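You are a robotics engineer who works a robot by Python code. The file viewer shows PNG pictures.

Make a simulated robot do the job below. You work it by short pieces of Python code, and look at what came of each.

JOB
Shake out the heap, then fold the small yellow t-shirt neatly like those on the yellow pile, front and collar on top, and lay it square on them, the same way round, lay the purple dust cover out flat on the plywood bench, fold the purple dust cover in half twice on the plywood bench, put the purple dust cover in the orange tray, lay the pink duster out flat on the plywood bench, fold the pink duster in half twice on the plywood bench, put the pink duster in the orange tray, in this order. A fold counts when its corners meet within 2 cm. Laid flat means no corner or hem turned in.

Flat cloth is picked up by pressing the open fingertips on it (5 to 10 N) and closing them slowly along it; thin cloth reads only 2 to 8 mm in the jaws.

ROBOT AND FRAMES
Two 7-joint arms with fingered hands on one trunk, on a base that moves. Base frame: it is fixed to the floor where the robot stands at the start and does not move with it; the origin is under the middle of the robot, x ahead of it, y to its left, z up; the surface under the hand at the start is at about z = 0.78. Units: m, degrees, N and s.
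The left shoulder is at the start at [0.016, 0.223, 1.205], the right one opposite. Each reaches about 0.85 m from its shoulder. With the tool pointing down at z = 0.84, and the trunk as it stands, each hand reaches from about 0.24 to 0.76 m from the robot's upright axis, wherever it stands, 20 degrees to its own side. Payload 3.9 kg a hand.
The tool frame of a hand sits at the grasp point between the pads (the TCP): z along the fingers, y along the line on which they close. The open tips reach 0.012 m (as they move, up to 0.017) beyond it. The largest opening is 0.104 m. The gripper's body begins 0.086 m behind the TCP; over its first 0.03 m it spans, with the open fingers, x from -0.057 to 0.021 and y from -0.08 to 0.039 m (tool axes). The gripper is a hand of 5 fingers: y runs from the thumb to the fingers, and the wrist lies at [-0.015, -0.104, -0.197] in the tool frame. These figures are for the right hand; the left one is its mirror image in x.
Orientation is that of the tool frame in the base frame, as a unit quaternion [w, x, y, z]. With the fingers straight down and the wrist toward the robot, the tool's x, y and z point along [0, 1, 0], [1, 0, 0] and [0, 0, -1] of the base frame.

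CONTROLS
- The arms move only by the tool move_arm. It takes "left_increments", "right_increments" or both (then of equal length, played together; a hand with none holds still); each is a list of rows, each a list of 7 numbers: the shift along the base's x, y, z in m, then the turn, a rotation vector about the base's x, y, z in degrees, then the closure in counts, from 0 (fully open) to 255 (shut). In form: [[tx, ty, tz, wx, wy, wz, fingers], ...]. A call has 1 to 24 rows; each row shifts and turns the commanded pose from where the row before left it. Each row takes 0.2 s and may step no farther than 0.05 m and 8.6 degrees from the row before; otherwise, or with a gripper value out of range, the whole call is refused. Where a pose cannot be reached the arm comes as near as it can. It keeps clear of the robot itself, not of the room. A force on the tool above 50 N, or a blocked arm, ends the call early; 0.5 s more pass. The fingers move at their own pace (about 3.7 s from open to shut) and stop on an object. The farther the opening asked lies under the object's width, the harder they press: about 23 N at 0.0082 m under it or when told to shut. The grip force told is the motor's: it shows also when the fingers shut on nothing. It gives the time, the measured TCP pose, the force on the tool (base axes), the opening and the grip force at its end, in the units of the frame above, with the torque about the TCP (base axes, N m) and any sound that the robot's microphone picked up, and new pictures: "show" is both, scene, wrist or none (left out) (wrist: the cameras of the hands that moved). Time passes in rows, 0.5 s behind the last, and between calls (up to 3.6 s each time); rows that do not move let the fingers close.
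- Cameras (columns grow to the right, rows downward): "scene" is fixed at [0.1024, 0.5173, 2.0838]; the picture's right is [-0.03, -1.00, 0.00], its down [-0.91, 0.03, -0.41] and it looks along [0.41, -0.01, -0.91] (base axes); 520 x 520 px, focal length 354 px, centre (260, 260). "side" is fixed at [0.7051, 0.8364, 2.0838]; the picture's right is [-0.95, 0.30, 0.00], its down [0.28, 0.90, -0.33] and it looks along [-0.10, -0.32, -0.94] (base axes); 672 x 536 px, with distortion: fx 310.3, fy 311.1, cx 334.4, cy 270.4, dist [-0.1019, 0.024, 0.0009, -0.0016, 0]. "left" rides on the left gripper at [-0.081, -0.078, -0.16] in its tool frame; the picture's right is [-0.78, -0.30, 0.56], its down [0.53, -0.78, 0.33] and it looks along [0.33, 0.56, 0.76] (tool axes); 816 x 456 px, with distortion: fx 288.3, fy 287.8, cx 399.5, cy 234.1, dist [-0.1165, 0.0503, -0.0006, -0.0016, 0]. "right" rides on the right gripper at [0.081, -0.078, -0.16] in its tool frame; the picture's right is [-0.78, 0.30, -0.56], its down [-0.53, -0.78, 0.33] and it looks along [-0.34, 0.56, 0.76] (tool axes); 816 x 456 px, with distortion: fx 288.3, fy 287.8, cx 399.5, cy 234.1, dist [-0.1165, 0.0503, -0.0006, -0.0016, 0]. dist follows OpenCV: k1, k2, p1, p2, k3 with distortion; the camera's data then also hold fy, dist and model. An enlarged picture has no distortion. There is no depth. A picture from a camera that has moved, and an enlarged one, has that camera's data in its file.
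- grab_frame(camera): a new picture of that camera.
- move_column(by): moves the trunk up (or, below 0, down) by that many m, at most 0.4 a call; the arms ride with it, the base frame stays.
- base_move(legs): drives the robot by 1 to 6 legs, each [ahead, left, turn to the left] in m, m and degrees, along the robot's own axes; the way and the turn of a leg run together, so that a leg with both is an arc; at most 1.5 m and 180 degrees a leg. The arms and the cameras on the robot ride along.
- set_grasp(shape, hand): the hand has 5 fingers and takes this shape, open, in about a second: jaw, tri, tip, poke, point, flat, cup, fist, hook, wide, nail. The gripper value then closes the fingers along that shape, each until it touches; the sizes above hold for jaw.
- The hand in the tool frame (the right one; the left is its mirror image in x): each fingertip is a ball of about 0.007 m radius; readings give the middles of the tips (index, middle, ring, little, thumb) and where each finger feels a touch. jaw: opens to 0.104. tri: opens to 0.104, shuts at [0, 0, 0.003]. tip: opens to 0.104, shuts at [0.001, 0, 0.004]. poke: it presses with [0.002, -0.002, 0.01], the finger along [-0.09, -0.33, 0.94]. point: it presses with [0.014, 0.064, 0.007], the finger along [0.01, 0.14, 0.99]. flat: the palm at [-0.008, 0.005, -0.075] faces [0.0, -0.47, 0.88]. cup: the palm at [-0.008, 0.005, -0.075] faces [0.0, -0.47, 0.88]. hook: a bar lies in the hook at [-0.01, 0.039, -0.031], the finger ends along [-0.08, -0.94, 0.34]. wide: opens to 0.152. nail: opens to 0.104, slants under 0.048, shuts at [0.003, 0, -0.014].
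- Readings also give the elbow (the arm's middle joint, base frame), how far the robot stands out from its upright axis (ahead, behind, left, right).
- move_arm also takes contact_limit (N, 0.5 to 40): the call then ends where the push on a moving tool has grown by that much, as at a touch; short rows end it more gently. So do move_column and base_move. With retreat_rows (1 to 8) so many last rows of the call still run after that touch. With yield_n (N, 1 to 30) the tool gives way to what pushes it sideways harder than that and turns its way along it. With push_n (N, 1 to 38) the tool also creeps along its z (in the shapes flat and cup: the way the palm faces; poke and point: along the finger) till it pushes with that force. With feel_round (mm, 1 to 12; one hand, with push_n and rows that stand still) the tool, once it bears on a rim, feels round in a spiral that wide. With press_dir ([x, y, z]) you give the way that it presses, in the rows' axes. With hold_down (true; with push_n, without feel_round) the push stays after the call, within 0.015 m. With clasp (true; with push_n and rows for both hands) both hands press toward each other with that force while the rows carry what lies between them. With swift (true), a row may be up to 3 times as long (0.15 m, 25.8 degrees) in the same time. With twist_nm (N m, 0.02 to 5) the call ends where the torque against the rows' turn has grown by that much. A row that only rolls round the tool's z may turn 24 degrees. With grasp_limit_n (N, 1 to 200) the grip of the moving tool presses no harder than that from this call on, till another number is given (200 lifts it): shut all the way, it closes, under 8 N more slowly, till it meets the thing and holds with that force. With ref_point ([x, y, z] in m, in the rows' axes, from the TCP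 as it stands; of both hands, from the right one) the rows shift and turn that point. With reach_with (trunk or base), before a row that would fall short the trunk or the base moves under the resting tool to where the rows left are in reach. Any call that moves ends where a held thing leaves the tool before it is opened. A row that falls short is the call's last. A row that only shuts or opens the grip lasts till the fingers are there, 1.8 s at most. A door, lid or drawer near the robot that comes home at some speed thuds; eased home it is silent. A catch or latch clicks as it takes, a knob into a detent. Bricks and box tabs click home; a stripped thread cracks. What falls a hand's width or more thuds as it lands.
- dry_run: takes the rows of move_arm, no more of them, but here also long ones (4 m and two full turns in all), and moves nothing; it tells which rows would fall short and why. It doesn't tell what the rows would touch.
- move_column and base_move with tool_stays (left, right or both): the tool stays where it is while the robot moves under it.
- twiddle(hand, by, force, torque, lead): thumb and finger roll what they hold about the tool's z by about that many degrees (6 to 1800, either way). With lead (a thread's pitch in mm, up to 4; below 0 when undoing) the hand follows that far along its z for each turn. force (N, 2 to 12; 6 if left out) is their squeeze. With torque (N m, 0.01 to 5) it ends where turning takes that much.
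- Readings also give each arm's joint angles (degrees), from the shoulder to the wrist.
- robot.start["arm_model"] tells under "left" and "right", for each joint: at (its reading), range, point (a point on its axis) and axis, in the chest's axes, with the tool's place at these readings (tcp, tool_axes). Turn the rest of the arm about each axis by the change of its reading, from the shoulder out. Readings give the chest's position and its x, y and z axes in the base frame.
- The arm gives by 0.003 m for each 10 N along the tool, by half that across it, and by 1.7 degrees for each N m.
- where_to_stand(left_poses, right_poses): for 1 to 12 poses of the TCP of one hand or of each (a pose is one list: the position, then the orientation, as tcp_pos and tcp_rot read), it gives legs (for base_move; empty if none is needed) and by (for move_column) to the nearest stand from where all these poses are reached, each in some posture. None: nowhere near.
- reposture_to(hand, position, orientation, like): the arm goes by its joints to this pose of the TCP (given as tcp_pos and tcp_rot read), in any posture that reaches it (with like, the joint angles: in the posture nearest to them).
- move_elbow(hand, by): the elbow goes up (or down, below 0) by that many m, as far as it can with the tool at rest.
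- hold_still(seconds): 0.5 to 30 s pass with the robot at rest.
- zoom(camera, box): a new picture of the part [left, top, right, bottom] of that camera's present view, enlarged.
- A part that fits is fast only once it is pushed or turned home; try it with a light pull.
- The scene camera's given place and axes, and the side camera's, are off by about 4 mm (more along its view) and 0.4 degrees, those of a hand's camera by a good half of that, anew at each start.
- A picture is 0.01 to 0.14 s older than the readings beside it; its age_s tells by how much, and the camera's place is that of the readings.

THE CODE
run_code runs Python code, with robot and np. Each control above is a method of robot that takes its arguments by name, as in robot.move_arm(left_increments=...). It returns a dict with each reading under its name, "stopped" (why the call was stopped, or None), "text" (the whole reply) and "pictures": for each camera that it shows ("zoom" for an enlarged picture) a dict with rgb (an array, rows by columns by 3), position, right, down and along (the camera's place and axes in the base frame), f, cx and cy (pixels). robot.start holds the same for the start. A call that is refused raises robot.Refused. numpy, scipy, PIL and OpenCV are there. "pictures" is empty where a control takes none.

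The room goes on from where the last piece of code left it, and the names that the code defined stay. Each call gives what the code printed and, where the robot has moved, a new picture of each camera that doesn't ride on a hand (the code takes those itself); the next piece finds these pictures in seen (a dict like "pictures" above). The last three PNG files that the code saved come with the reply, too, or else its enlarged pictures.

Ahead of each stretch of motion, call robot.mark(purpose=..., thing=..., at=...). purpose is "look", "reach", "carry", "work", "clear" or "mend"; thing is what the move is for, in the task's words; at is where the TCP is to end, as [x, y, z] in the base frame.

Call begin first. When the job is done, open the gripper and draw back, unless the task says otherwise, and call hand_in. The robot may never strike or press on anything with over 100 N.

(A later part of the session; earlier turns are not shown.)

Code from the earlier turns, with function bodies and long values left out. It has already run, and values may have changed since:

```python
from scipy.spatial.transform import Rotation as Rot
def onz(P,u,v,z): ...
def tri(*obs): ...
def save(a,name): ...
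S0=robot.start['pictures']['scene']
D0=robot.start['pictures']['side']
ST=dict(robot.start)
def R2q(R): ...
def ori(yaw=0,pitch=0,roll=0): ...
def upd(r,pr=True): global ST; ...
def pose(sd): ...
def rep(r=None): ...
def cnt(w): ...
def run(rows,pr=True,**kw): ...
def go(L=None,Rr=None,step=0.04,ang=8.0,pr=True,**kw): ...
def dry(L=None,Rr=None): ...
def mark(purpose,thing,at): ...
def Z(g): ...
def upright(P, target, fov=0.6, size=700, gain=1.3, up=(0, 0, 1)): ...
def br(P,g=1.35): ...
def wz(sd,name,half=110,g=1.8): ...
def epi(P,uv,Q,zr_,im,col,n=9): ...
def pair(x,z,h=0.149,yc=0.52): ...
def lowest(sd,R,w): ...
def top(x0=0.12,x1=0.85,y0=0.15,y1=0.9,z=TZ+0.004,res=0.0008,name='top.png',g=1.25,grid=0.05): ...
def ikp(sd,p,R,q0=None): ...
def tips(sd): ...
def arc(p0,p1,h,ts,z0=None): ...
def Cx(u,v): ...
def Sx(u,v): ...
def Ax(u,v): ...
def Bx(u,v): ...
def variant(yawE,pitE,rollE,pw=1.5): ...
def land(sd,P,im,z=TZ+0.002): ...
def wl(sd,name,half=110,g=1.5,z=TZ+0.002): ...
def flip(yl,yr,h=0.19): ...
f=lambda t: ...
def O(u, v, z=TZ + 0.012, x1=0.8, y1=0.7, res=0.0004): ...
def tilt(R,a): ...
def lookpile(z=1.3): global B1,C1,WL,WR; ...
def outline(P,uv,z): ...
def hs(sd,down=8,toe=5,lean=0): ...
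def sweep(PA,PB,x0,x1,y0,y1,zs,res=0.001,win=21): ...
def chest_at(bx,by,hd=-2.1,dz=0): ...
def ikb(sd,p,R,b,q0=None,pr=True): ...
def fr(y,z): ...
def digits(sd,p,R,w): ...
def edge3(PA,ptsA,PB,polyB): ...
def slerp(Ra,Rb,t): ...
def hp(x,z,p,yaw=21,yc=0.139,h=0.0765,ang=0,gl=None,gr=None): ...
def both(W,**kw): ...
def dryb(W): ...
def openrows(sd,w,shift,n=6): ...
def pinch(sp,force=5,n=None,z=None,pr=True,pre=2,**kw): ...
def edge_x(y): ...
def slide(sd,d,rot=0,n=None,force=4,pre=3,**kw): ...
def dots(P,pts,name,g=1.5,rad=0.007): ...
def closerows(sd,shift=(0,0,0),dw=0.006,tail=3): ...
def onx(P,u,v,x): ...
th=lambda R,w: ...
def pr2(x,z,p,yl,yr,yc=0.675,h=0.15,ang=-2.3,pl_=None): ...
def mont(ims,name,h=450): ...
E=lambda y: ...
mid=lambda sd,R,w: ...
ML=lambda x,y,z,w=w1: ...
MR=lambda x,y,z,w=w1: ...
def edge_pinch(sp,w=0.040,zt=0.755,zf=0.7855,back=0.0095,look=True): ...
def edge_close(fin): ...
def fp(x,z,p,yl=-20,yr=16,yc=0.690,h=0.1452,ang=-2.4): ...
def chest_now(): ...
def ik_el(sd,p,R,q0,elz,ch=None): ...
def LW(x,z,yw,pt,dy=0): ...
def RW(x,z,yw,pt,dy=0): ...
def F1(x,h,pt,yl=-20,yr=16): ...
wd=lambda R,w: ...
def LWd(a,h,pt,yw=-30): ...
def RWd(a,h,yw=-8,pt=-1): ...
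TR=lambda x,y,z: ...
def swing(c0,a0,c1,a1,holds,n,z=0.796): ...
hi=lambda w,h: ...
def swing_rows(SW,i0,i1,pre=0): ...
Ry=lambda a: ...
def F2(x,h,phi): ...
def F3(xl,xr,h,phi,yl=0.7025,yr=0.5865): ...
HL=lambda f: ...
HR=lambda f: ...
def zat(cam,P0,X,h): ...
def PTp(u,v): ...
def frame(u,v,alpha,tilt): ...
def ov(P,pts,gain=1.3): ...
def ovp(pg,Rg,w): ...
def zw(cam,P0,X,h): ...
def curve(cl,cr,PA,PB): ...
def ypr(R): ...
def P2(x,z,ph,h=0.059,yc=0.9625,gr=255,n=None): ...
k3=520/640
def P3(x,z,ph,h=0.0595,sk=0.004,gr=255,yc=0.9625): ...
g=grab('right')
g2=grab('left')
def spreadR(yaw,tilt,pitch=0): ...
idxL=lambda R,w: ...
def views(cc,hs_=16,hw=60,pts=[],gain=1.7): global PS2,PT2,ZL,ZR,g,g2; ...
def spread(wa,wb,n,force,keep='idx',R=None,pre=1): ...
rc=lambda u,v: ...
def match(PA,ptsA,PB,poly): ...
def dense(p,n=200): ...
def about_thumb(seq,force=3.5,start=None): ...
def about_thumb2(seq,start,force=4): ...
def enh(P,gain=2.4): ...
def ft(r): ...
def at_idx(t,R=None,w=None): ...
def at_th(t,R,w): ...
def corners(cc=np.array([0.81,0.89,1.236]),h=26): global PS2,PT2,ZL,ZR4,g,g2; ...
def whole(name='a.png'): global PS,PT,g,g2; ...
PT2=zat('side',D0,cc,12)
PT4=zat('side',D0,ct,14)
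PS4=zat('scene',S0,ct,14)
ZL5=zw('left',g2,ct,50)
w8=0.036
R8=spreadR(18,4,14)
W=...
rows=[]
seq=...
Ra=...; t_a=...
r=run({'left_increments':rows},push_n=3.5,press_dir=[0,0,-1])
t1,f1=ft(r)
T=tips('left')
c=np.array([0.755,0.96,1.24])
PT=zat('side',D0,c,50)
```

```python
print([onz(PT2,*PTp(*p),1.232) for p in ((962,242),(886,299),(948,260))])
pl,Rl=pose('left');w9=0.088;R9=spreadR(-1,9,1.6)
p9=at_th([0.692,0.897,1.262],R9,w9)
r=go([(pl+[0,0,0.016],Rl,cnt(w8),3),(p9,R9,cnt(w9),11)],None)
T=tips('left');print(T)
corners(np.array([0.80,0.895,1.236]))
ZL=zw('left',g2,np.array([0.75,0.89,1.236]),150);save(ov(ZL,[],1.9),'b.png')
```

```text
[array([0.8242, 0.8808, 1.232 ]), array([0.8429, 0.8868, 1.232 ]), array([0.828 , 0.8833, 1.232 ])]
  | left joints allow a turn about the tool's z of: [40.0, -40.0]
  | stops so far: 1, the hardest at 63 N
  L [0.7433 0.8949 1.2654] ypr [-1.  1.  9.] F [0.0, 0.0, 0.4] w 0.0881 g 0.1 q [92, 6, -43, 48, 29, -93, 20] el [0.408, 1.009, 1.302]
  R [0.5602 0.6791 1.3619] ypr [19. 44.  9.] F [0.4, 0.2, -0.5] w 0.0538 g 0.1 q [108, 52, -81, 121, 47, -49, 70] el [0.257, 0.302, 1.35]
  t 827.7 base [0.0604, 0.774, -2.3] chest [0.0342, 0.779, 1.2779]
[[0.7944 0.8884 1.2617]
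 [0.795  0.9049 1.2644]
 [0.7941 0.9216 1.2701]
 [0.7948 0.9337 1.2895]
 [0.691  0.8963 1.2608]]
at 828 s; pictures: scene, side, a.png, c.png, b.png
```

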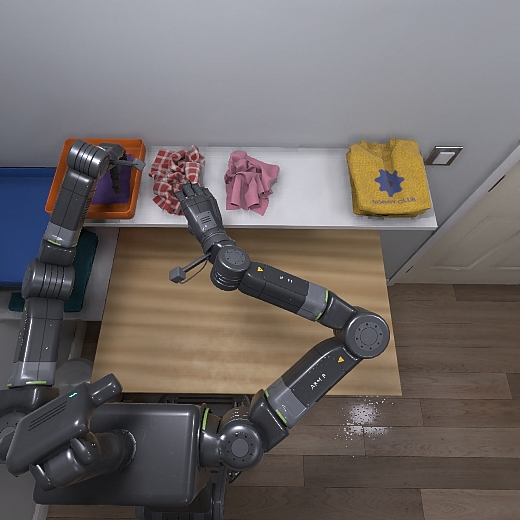

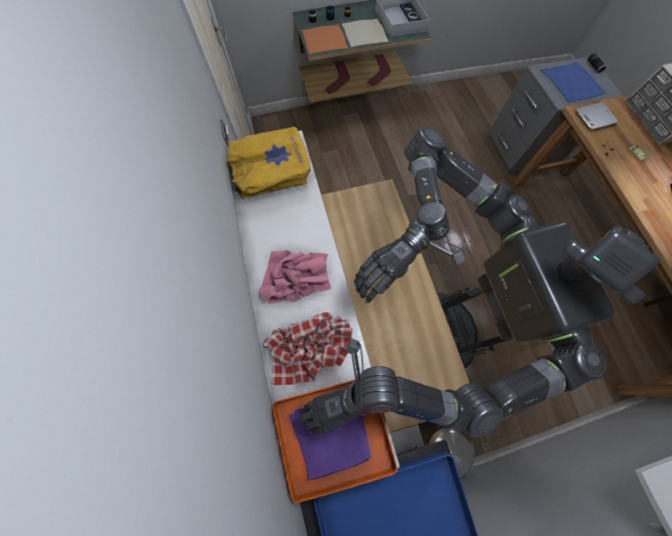

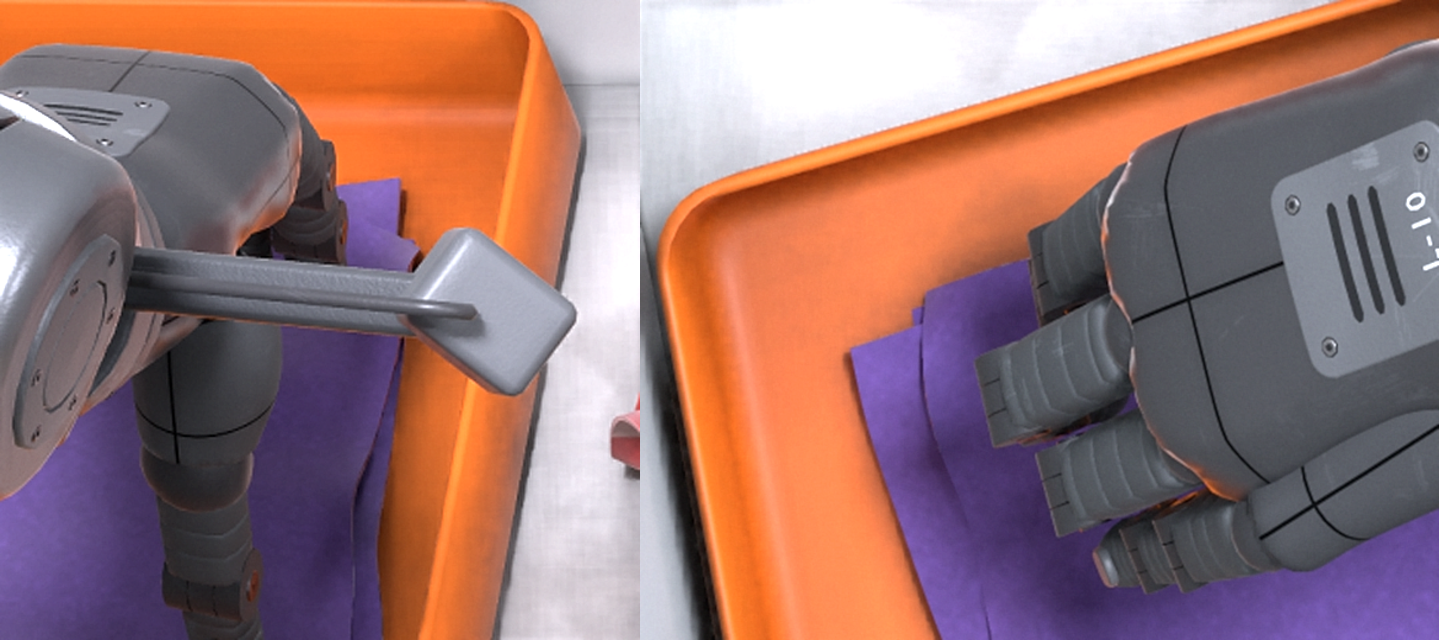

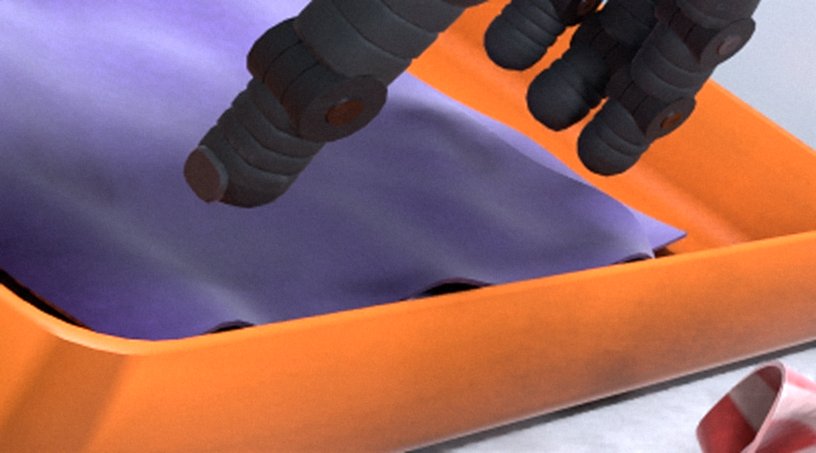

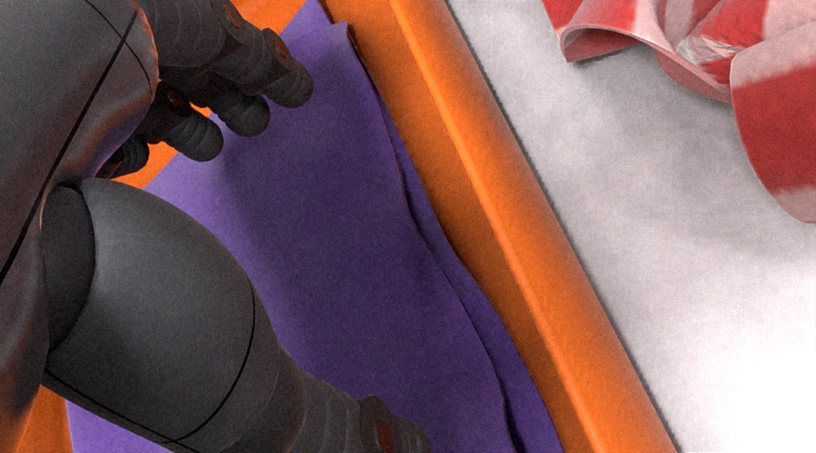

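```python
R9=spreadR(0,9,1.6)
r=go([(at_th([0.694,0.897,1.248],R9,w9),R9,cnt(w9),2),(at_th([0.704,0.897,1.2368],R9,w9),R9,cnt(w9),4)],None)
t0,f0=ft(r);print(t0,f0)
r=run({'left_increments':[[0,0,0,0,0,0,cnt(w9)]]*5},push_n=4.5,press_dir=[0,0,-1],hold_down=True)
t1,f1=ft(r);print(t1,f1,'centre',(-(t1[1]-0.04)/(f1[2]-0.5)).round(3))
T=tips('left');print(T)
corners(np.array([0.80,0.895,1.236]))
ZL=zw('left',g2,np.array([0.78,0.89,1.236]),120);save(ov(ZL,[],2.1),'b.png')
```

```text
| left joints allow a turn about the tool's z of: [40.0, -40.0]
  | stops so far: 1, the hardest at 63 N
  L [0.7546 0.897  1.2414] ypr [0. 2. 9.] F [-0.7, -0.2, 1.8] w 0.0878 g 0.0 q [89, 6, -43, 46, 27, -90, 22] el [0.408, 1.009, 1.289]
  R [0.5599 0.679  1.3621] ypr [19. 44.  9.] F [0.1, -0.1, -0.5] w 0.0538 g 0.1 q [108, 52, -81, 121, 47, -49, 70] el [0.257, 0.302, 1.35]
  t 829.3 base [0.0604, 0.774, -2.3] chest [0.0339, 0.7789, 1.2779]
[0.02 0.05 0.  ] [-0.7 -0.2  1.8]
  | left joints allow a turn about the tool's z of: [40.0, -40.0]
  | stops so far: 1, the hardest at 63 N
  L [0.7543 0.8965 1.2404] ypr [0. 2. 9.] F [-0.2, 0.3, 5.3] w 0.0878 g 0.1 q [89, 6, -43, 46, 27, -90, 22] el [0.408, 1.008, 1.289]
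  R [0.5599 0.679  1.362 ] ypr [19. 44.  9.] F [0.3, 0.1, -0.5] w 0.0538 g 0.0 q [108, 52, -81, 121, 47, -49, 70] el [0.258, 0.302, 1.35]
  t 830.5 base [0.0604, 0.774, -2.3] chest [0.0336, 0.7789, 1.2779]
[-0.03  0.26 -0.02] [-0.2  0.3  5.3] centre -0.046
[[0.8055 0.891  1.2371]
 [0.8058 0.9075 1.2397]
 [0.8046 0.9242 1.2453]
 [0.8049 0.9364 1.2646]
 [0.7017 0.8979 1.2363]]
at 831 s; pictures: scene, side, a.png, c.png, b.png
```

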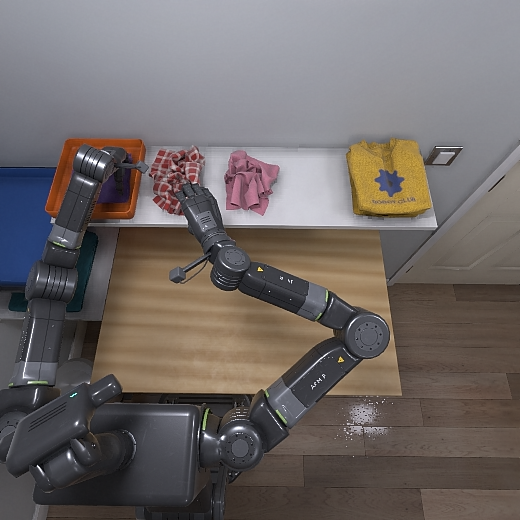

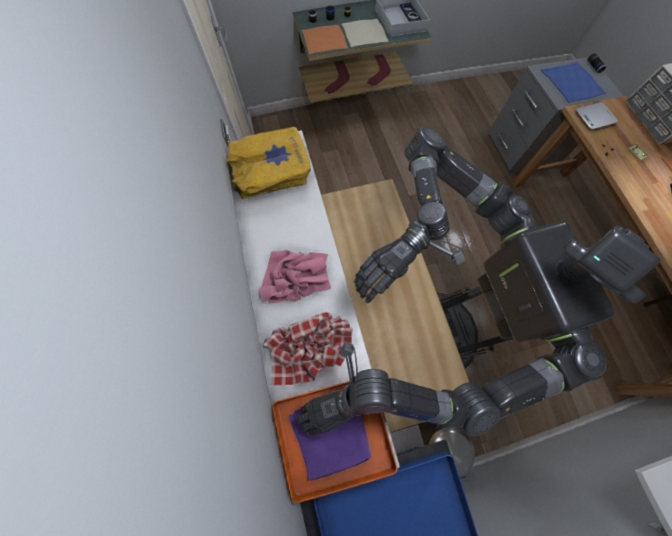

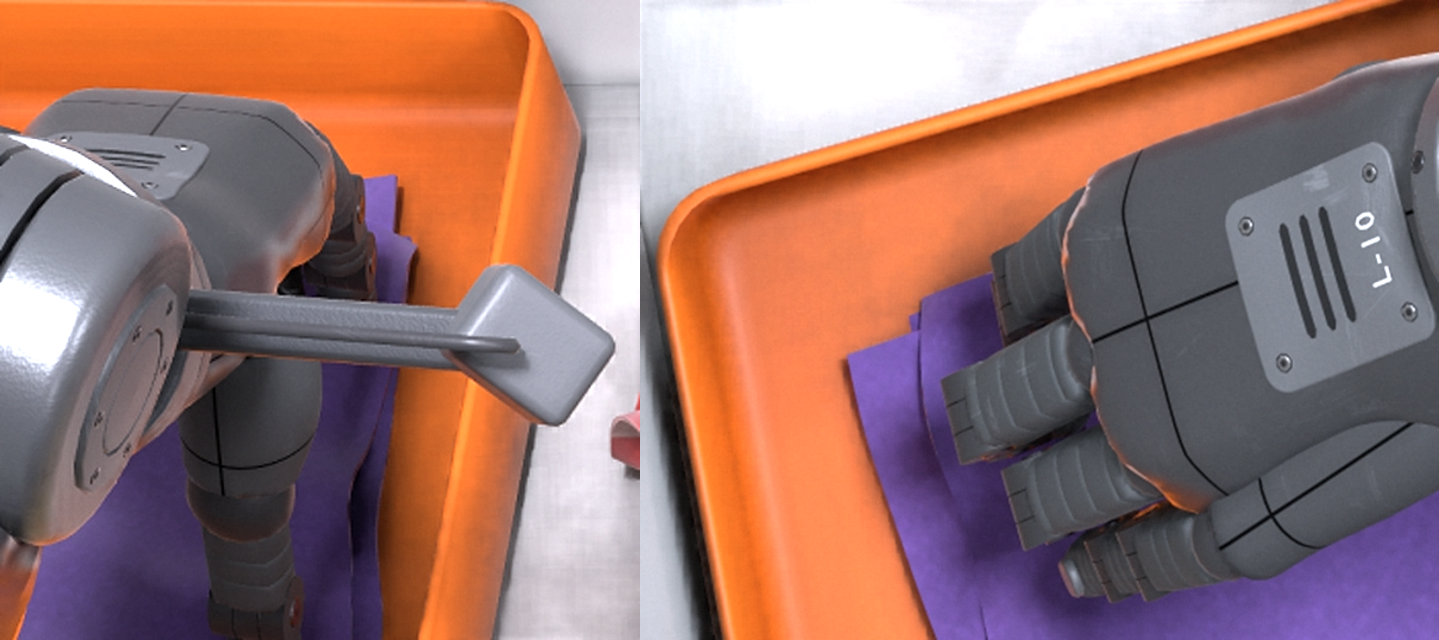

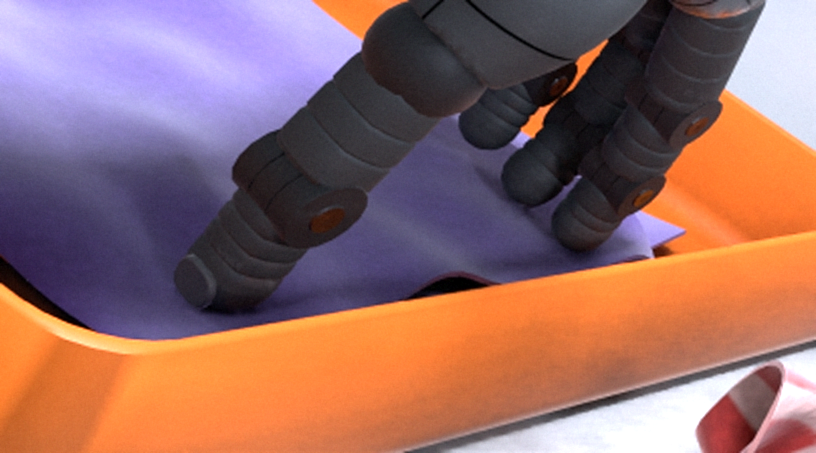

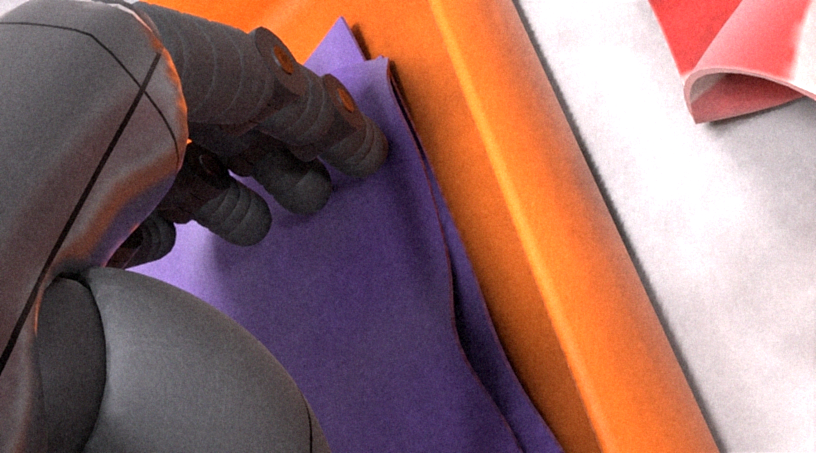

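```python
rows=[[0,0,-0.0008,0,0,0,cnt(w9)]]+[[0.0008,0,-0.0003,0,0,0,0]]*4+[[0,0,0.003,0,0,0,0],[0,0,0.008,0,0,0,0],[0,0,0.012,0,0,0,0]]
r=run({'left_increments':rows})
corners(np.array([0.80,0.895,1.236]))
ZL=zw('left',g2,np.array([0.78,0.89,1.236]),120);save(ov(ZL,[],2.1),'b.png')
```

```text
| left joints allow a turn about the tool's z of: [40.0, -40.0]
  | stops so far: 1, the hardest at 63 N
  L [0.7576 0.8967 1.2597] ypr [0. 2. 9.] F [-0.3, 0.1, 0.4] w 0.1003 g 0.1 q [92, 4, -42, 42, 27, -90, 20] el [0.407, 1.0, 1.306]
  R [0.5598 0.679  1.3621] ypr [19. 44.  9.] F [0.0, -0.1, -0.8] w 0.0538 g 0.1 q [108, 52, -81, 121, 47, -49, 70] el [0.257, 0.302, 1.35]
  t 833.0 base [0.0604, 0.774, -2.3] chest [0.034, 0.7788, 1.2778]
at 833 s; pictures: scene, side, a.png, c.png, b.png
```

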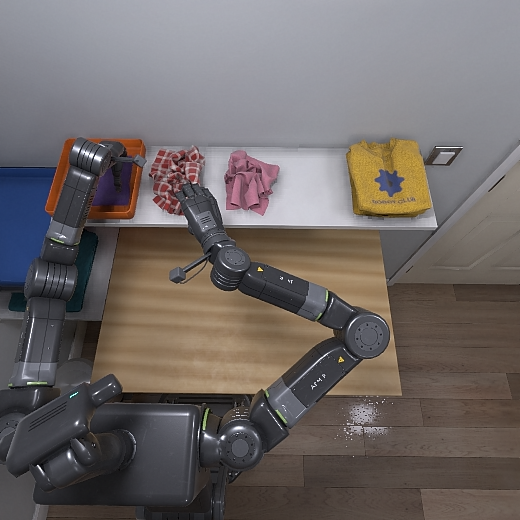

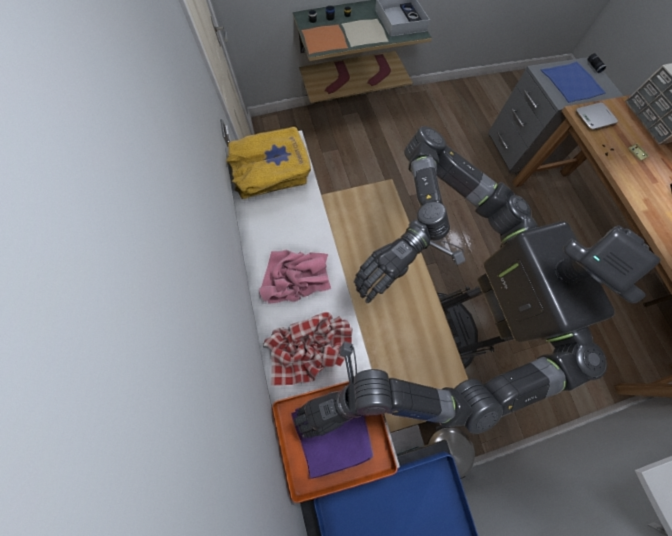

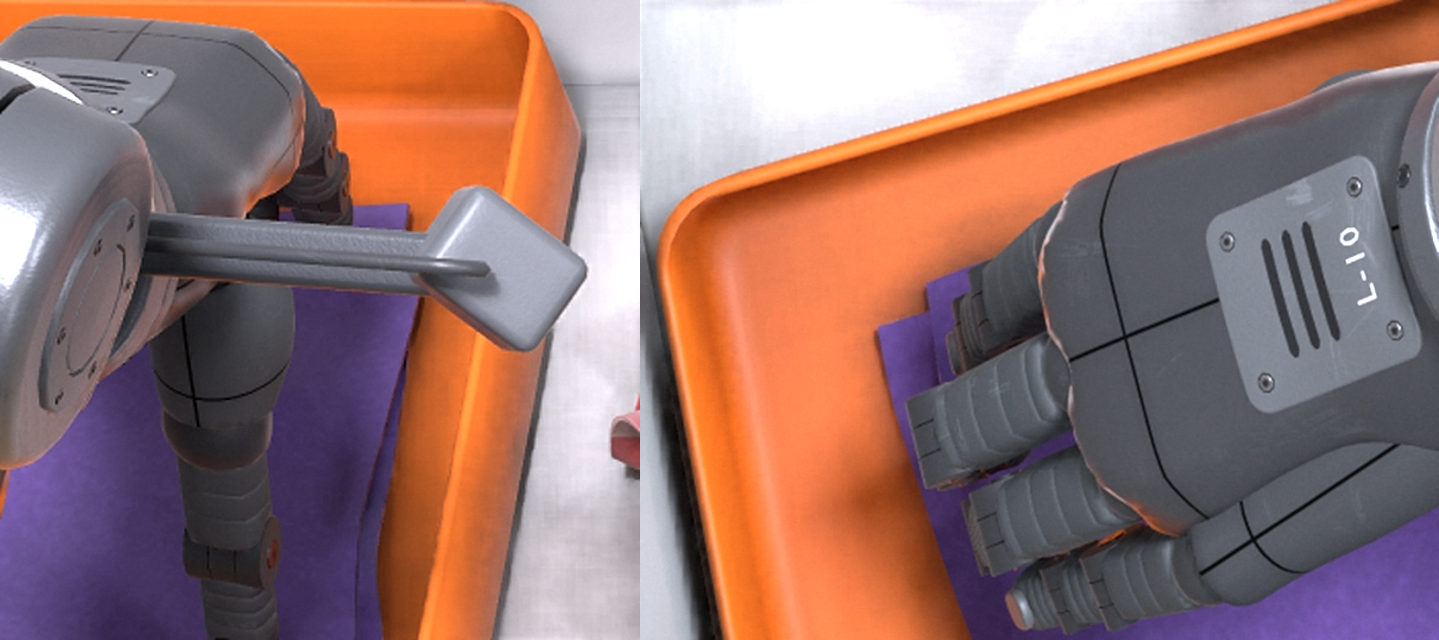

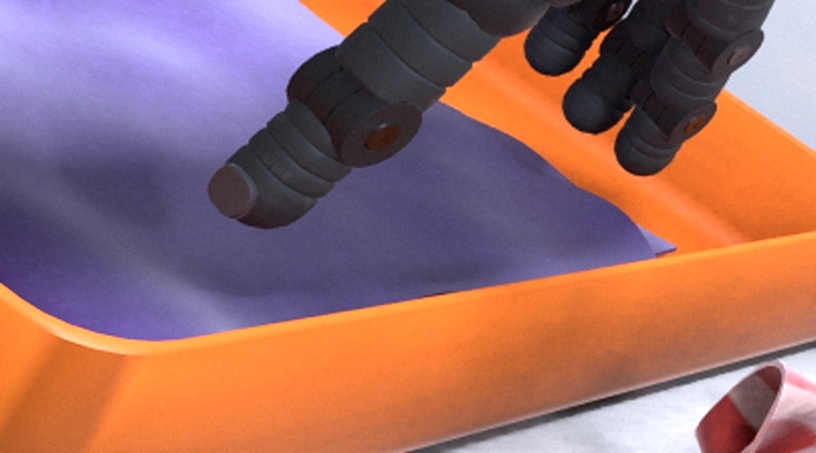

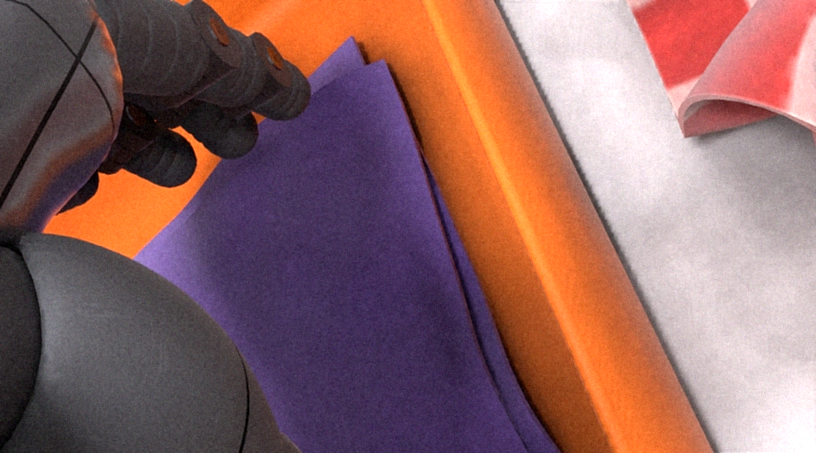

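```python
print([onz(PT2,*PTp(*p),1.232) for p in ((926,284),(876,327))])
cp=np.array([0.72,0.53,1.24])
PS=zat('scene',S0,cp,42);PT=zat('side',D0,cp,46)
mont([ov(PS,[],1.15)],'a.png',h=950);mont([ov(PT,[],1.2)],'b.png',h=900)
top(0.56,0.88,0.38,0.70,z=1.23,res=0.0004,name='c.png',g=1.1,grid=0.02)
```

```text
[array([0.8239, 0.8794, 1.232 ]), array([0.8364, 0.8844, 1.232 ])]
at 833 s; pictures: a.png, b.png, c.png
```

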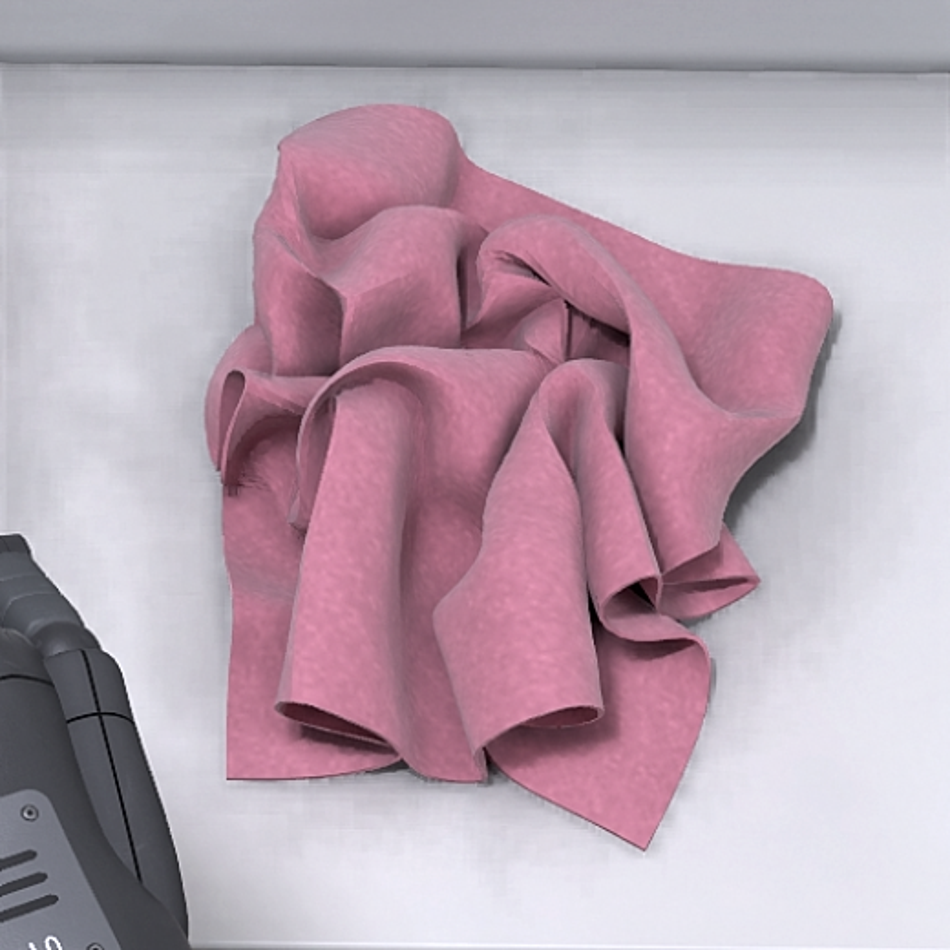

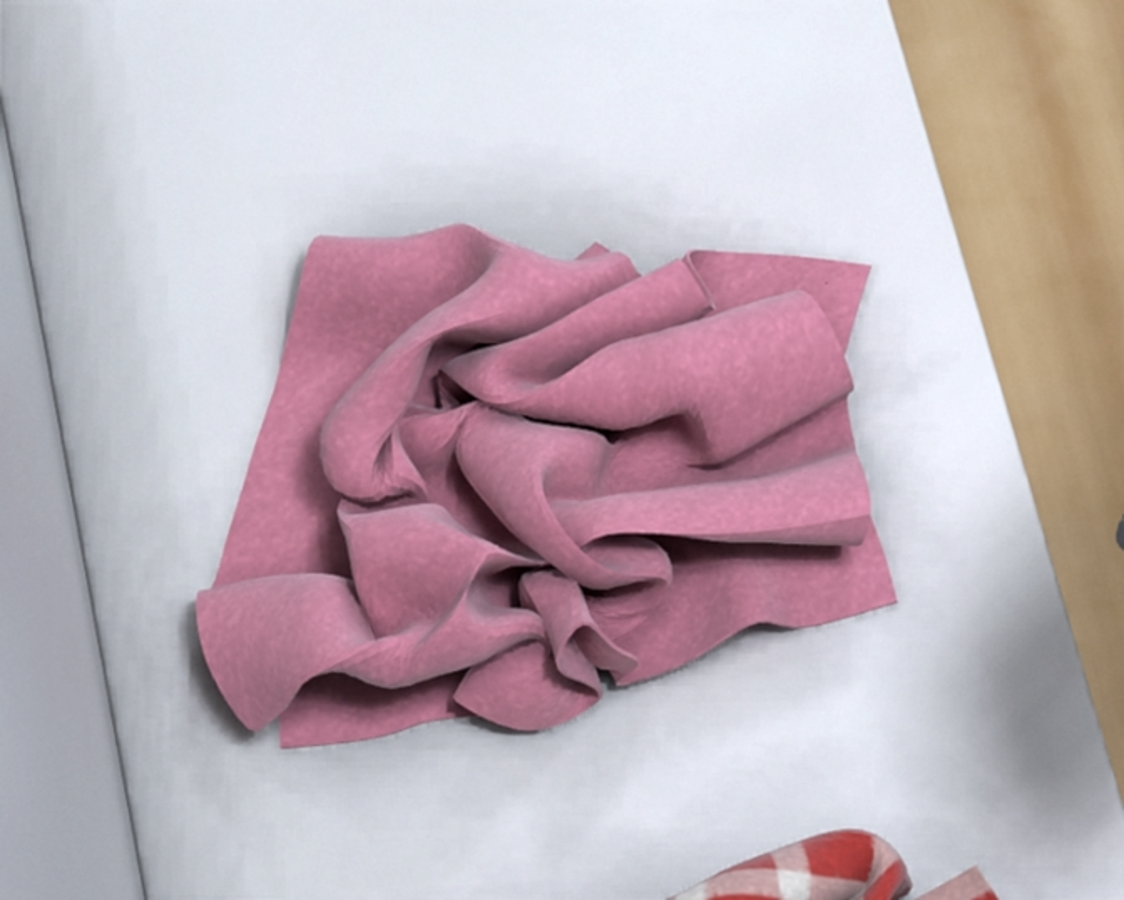

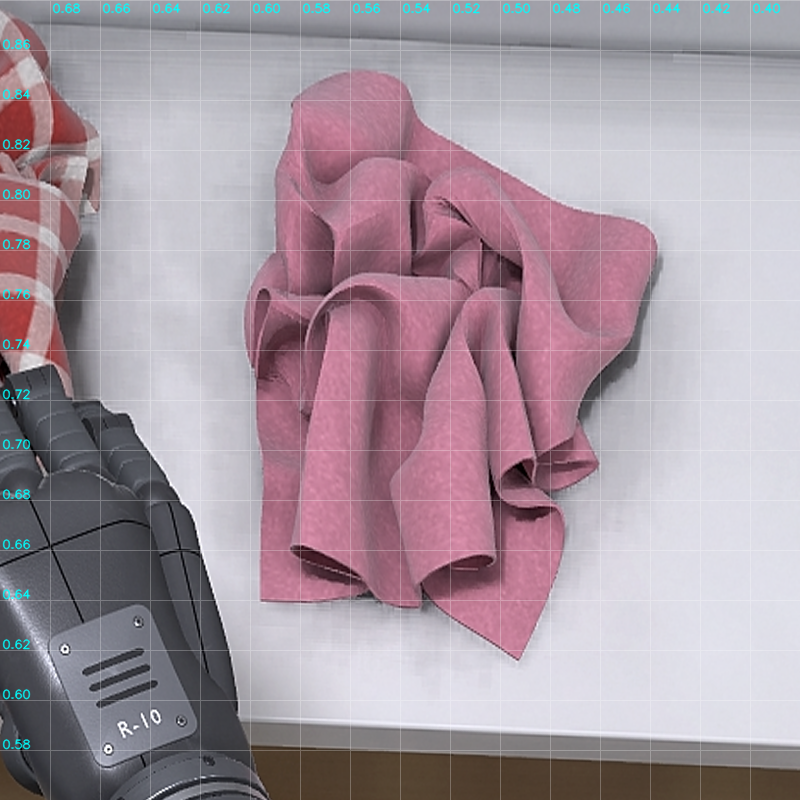

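```python
rep()
idx=lambda sd,R,w: R@np.array([-0.006 if sd=='left' else 0.006,w/2+0.007,0.004])
RL=ori(-22,58,4);RR=ori(22,58,-4);wS=0.072
for sd,R,t in (('left',RL,[0.660,0.586,1.236]),('right',RR,[0.646,0.488,1.236])):
    p=np.array(t)-idx(sd,R,wS);digits(sd,p,R,wS)
    for b in ((0.0,0.53,-2.3,0),(-0.04,0.53,-2.3,0)):
        ikb(sd,p,R,b);ikb(sd,p+[-0.07,0.03 if sd=='left' else -0.06,0],R,b)
WL=[(np.array([0.735,0.905,1.30]),spreadR(-10,7,12),cnt(0.09)),(np.array([0.66,0.91,1.325]),ori(-24,36,4),cnt(0.08)),(np.array([0.59,0.889,1.312]),RL,cnt(wS))]
WR=[(np.array([0.565,0.675,1.35]),slerp(pose('right')[1],RR,0.3),cnt(0.06)),(np.array([0.575,0.672,1.33]),slerp(pose('right')[1],RR,0.65),cnt(0.066)),(np.array([0.585,0.670,1.312]),RR,cnt(wS))]
dry(WL,WR)
cp=np.array([0.66,0.66,1.235]);PT=zat('side',D0,cp,40);save(ov(PT,[],1.1),'b.png')
```

```text
L [0.7576 0.8967 1.2597] ypr [0. 2. 9.] F [-0.3, 0.1, 0.4] w 0.1003 g 0.1 q [92, 4, -42, 42, 27, -90, 20] el [0.407, 1.0, 1.306]
  R [0.5598 0.679  1.3621] ypr [19. 44.  9.] F [0.0, -0.1, -0.8] w 0.0538 g 0.1 q [108, 52, -81, 121, 47, -49, 70] el [0.257, 0.302, 1.35]
  t 833.0 base [0.0604, 0.774, -2.3] chest [0.034, 0.7788, 1.2778]
   idx [0.66  0.586 1.236]   mid [0.665 0.602 1.237]   ring [0.668 0.619 1.239]   lit [0.661 0.637 1.247]   th [0.619 0.609 1.164]   ringPIP [0.641 0.63  1.27 ]   litPIP [0.637 0.647 1.273]   thIP [0.592 0.618 1.166]   thB [0.567 0.626 1.177]   wrist [0.432 0.686 1.218]   cam [0.444 0.58  1.217]
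l [0.638 0.601 1.202] [44, 26, -37, 104, -3, -39, 43] err 0.0 0.0 el [0.25 0.88 1.08] wr [0.43 0.69 1.22]
l [0.568 0.631 1.202] [35, 34, -33, 121, -3, -45, 44] err 0.0 0.0 el [0.2  0.92 1.06] wr [0.36 0.72 1.22]
l [0.638 0.601 1.202] [48, 23, -37, 94, -1, -33, 40] err 0.0 0.0 el [0.22 0.86 1.09] wr [0.43 0.69 1.22]
l [0.568 0.631 1.202] [39, 32, -33, 112, 0, -40, 42] err 0.0 0.0 el [0.18 0.91 1.07] wr [0.36 0.72 1.22]
   idx [0.646 0.488 1.236]   mid [0.651 0.472 1.237]   ring [0.654 0.455 1.239]   lit [0.647 0.437 1.247]   th [0.605 0.465 1.164]   ringPIP [0.627 0.444 1.27 ]   litPIP [0.623 0.427 1.273]   thIP [0.578 0.456 1.166]   thB [0.553 0.448 1.177]   wrist [0.418 0.388 1.218]   cam [0.43  0.494 1.217]
r [0.624 0.473 1.202] [68, 34, -72, 103, -15, -43, 80] err 0.0 0.0 el [0.26 0.13 1.18] wr [0.42 0.39 1.22]
r [0.554 0.413 1.202] [65, 49, -72, 120, -15, -46, 83] err 0.0 0.0 el [0.2  0.06 1.19] wr [0.35 0.33 1.22]
r [0.624 0.473 1.202] [69, 30, -70, 93, -15, -37, 79] err 0.0 0.0 el [0.23 0.15 1.18] wr [0.42 0.39 1.22]
r [0.554 0.413 1.202] [66, 46, -70, 111, -14, -41, 82] err 0.0 0.0 el [0.18 0.08 1.18] wr [0.35 0.33 1.22]
every row is in reach
at 833 s; pictures: scene, side, b.png
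```

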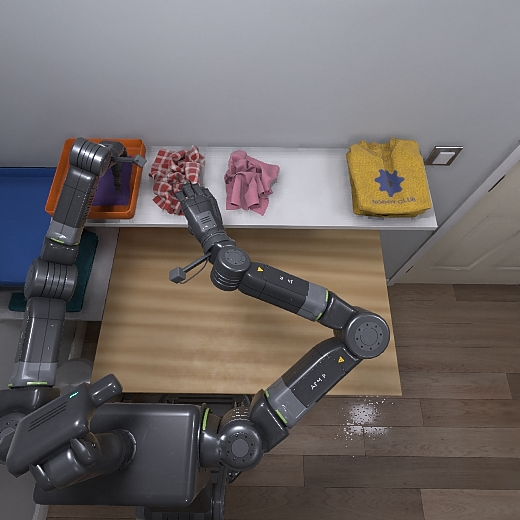

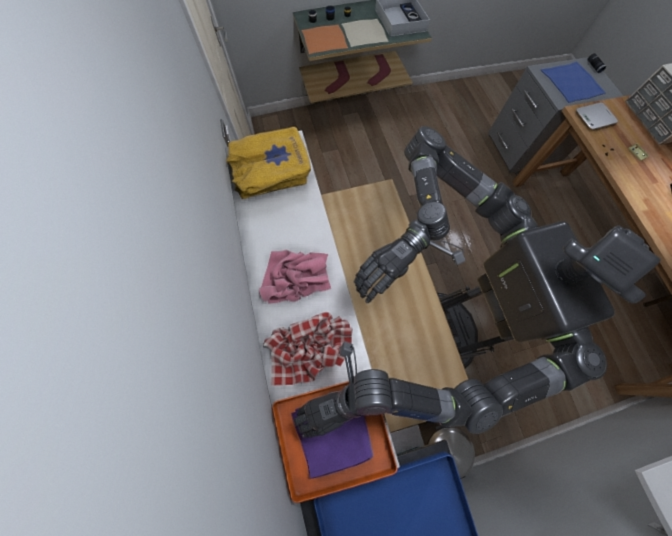

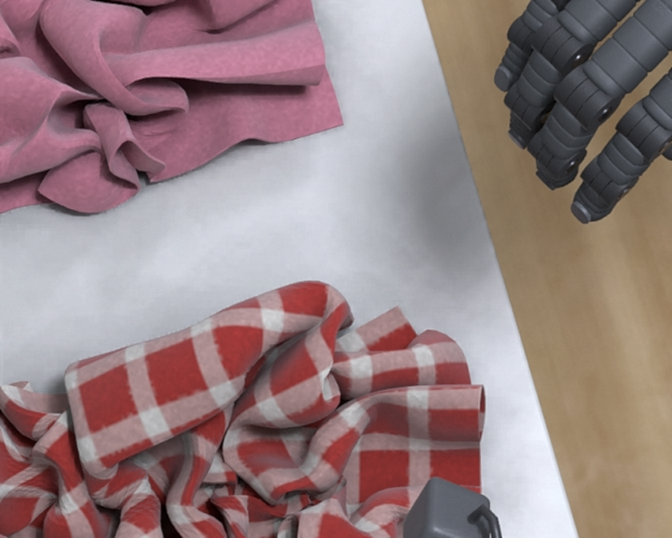

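```python
r=upd(robot.hold_still(seconds=0.5),False) if False else None
print(ST['clock'] if 'clock' in ST else '')
assert np.linalg.norm(pose('left')[0]-[0.7576,0.8967,1.2597])<0.01
mark('clear','purple dust cover',[0.59,0.889,1.312])
r=go(WL,WR,step=0.03,ang=5)
a=np.radians(-2.3);d=np.array([-0.02,0.53])-np.array([0.0604,0.774]);leg=[float(d@[np.cos(a),np.sin(a)]),float(d@[-np.sin(a),np.cos(a)]),0]
mark('reach','pink duster',[0.51,0.645,1.237])
r=robot.base_move(legs=[leg]);upd(r)
r=robot.move_column(by=-0.075);upd(r)
whole('a.png')
cc=np.array([0.828,0.885,1.235]);PT2=zat('side',D0,cc,12);PS2=zat('scene',S0,cc,10);mont([ov(PS2,[],1.7),ov(PT2,[],1.9)],'b.png',h=640)
save(np.vstack([ov(g2,[],1.1),ov(g,[],1.1)]),'c.png')
```

```text
833.0
  | left joints allow a turn about the tool's z of: [290.0, -100.0]
  | right joints allow a turn about the tool's z of: [100.0, -330.0]
  | stops so far: 1, the hardest at 63 N
  L [0.5899 0.8887 1.3124] ypr [-22.  58.   4.] F [-0.5, 0.1, 0.5] w 0.073 g 0.1 q [46, 29, -23, 129, 14, -66, 31] el [0.309, 1.146, 1.093]
  R [0.5849 0.6718 1.312 ] ypr [22. 58. -4.] F [0.4, 0.2, -0.6] w 0.0703 g 0.1 q [91, 51, -81, 126, 6, -55, 82] el [0.275, 0.305, 1.288]
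  t 837.1 base [0.0604, 0.774, -2.3] chest [0.0332, 0.7798, 1.2788]
  | stops so far: 1, the hardest at 63 N
  L [0.511  0.6428 1.3123] ypr [-22.  58.   4.] F [-0.7, 0.1, 0.5] w 0.073 g 0.0 q [46, 29, -23, 129, 14, -66, 31] el [0.231, 0.901, 1.093]
  R [0.5052 0.4256 1.312 ] ypr [22. 58. -4.] F [0.5, 0.2, -0.6] w 0.0703 g 0.1 q [91, 51, -81, 126, 6, -55, 82] el [0.193, 0.061, 1.288]
  t 839.7 base [-0.0178, 0.5355, -2.8] chest [-0.0463, 0.5363, 1.2788]
  | stops so far: 1, the hardest at 63 N
  L [0.5103 0.643  1.2383] ypr [-22.  58.   4.] F [-0.5, 0.1, 0.5] w 0.073 g 0.1 q [45, 23, -18, 130, 15, -68, 23] el [0.237, 0.869, 0.997]
  R [0.5044 0.4256 1.2381] ypr [22. 58. -4.] F [0.7, 0.1, -0.5] w 0.0703 g 0.0 q [59, 37, -40, 128, 13, -61, 47] el [0.215, 0.115, 1.072]
  t 841.2 base [-0.0177, 0.5356, -2.8] chest [-0.0408, 0.5361, 1.2041]
at 841 s; pictures: scene, side, a.png, b.png, c.png
```

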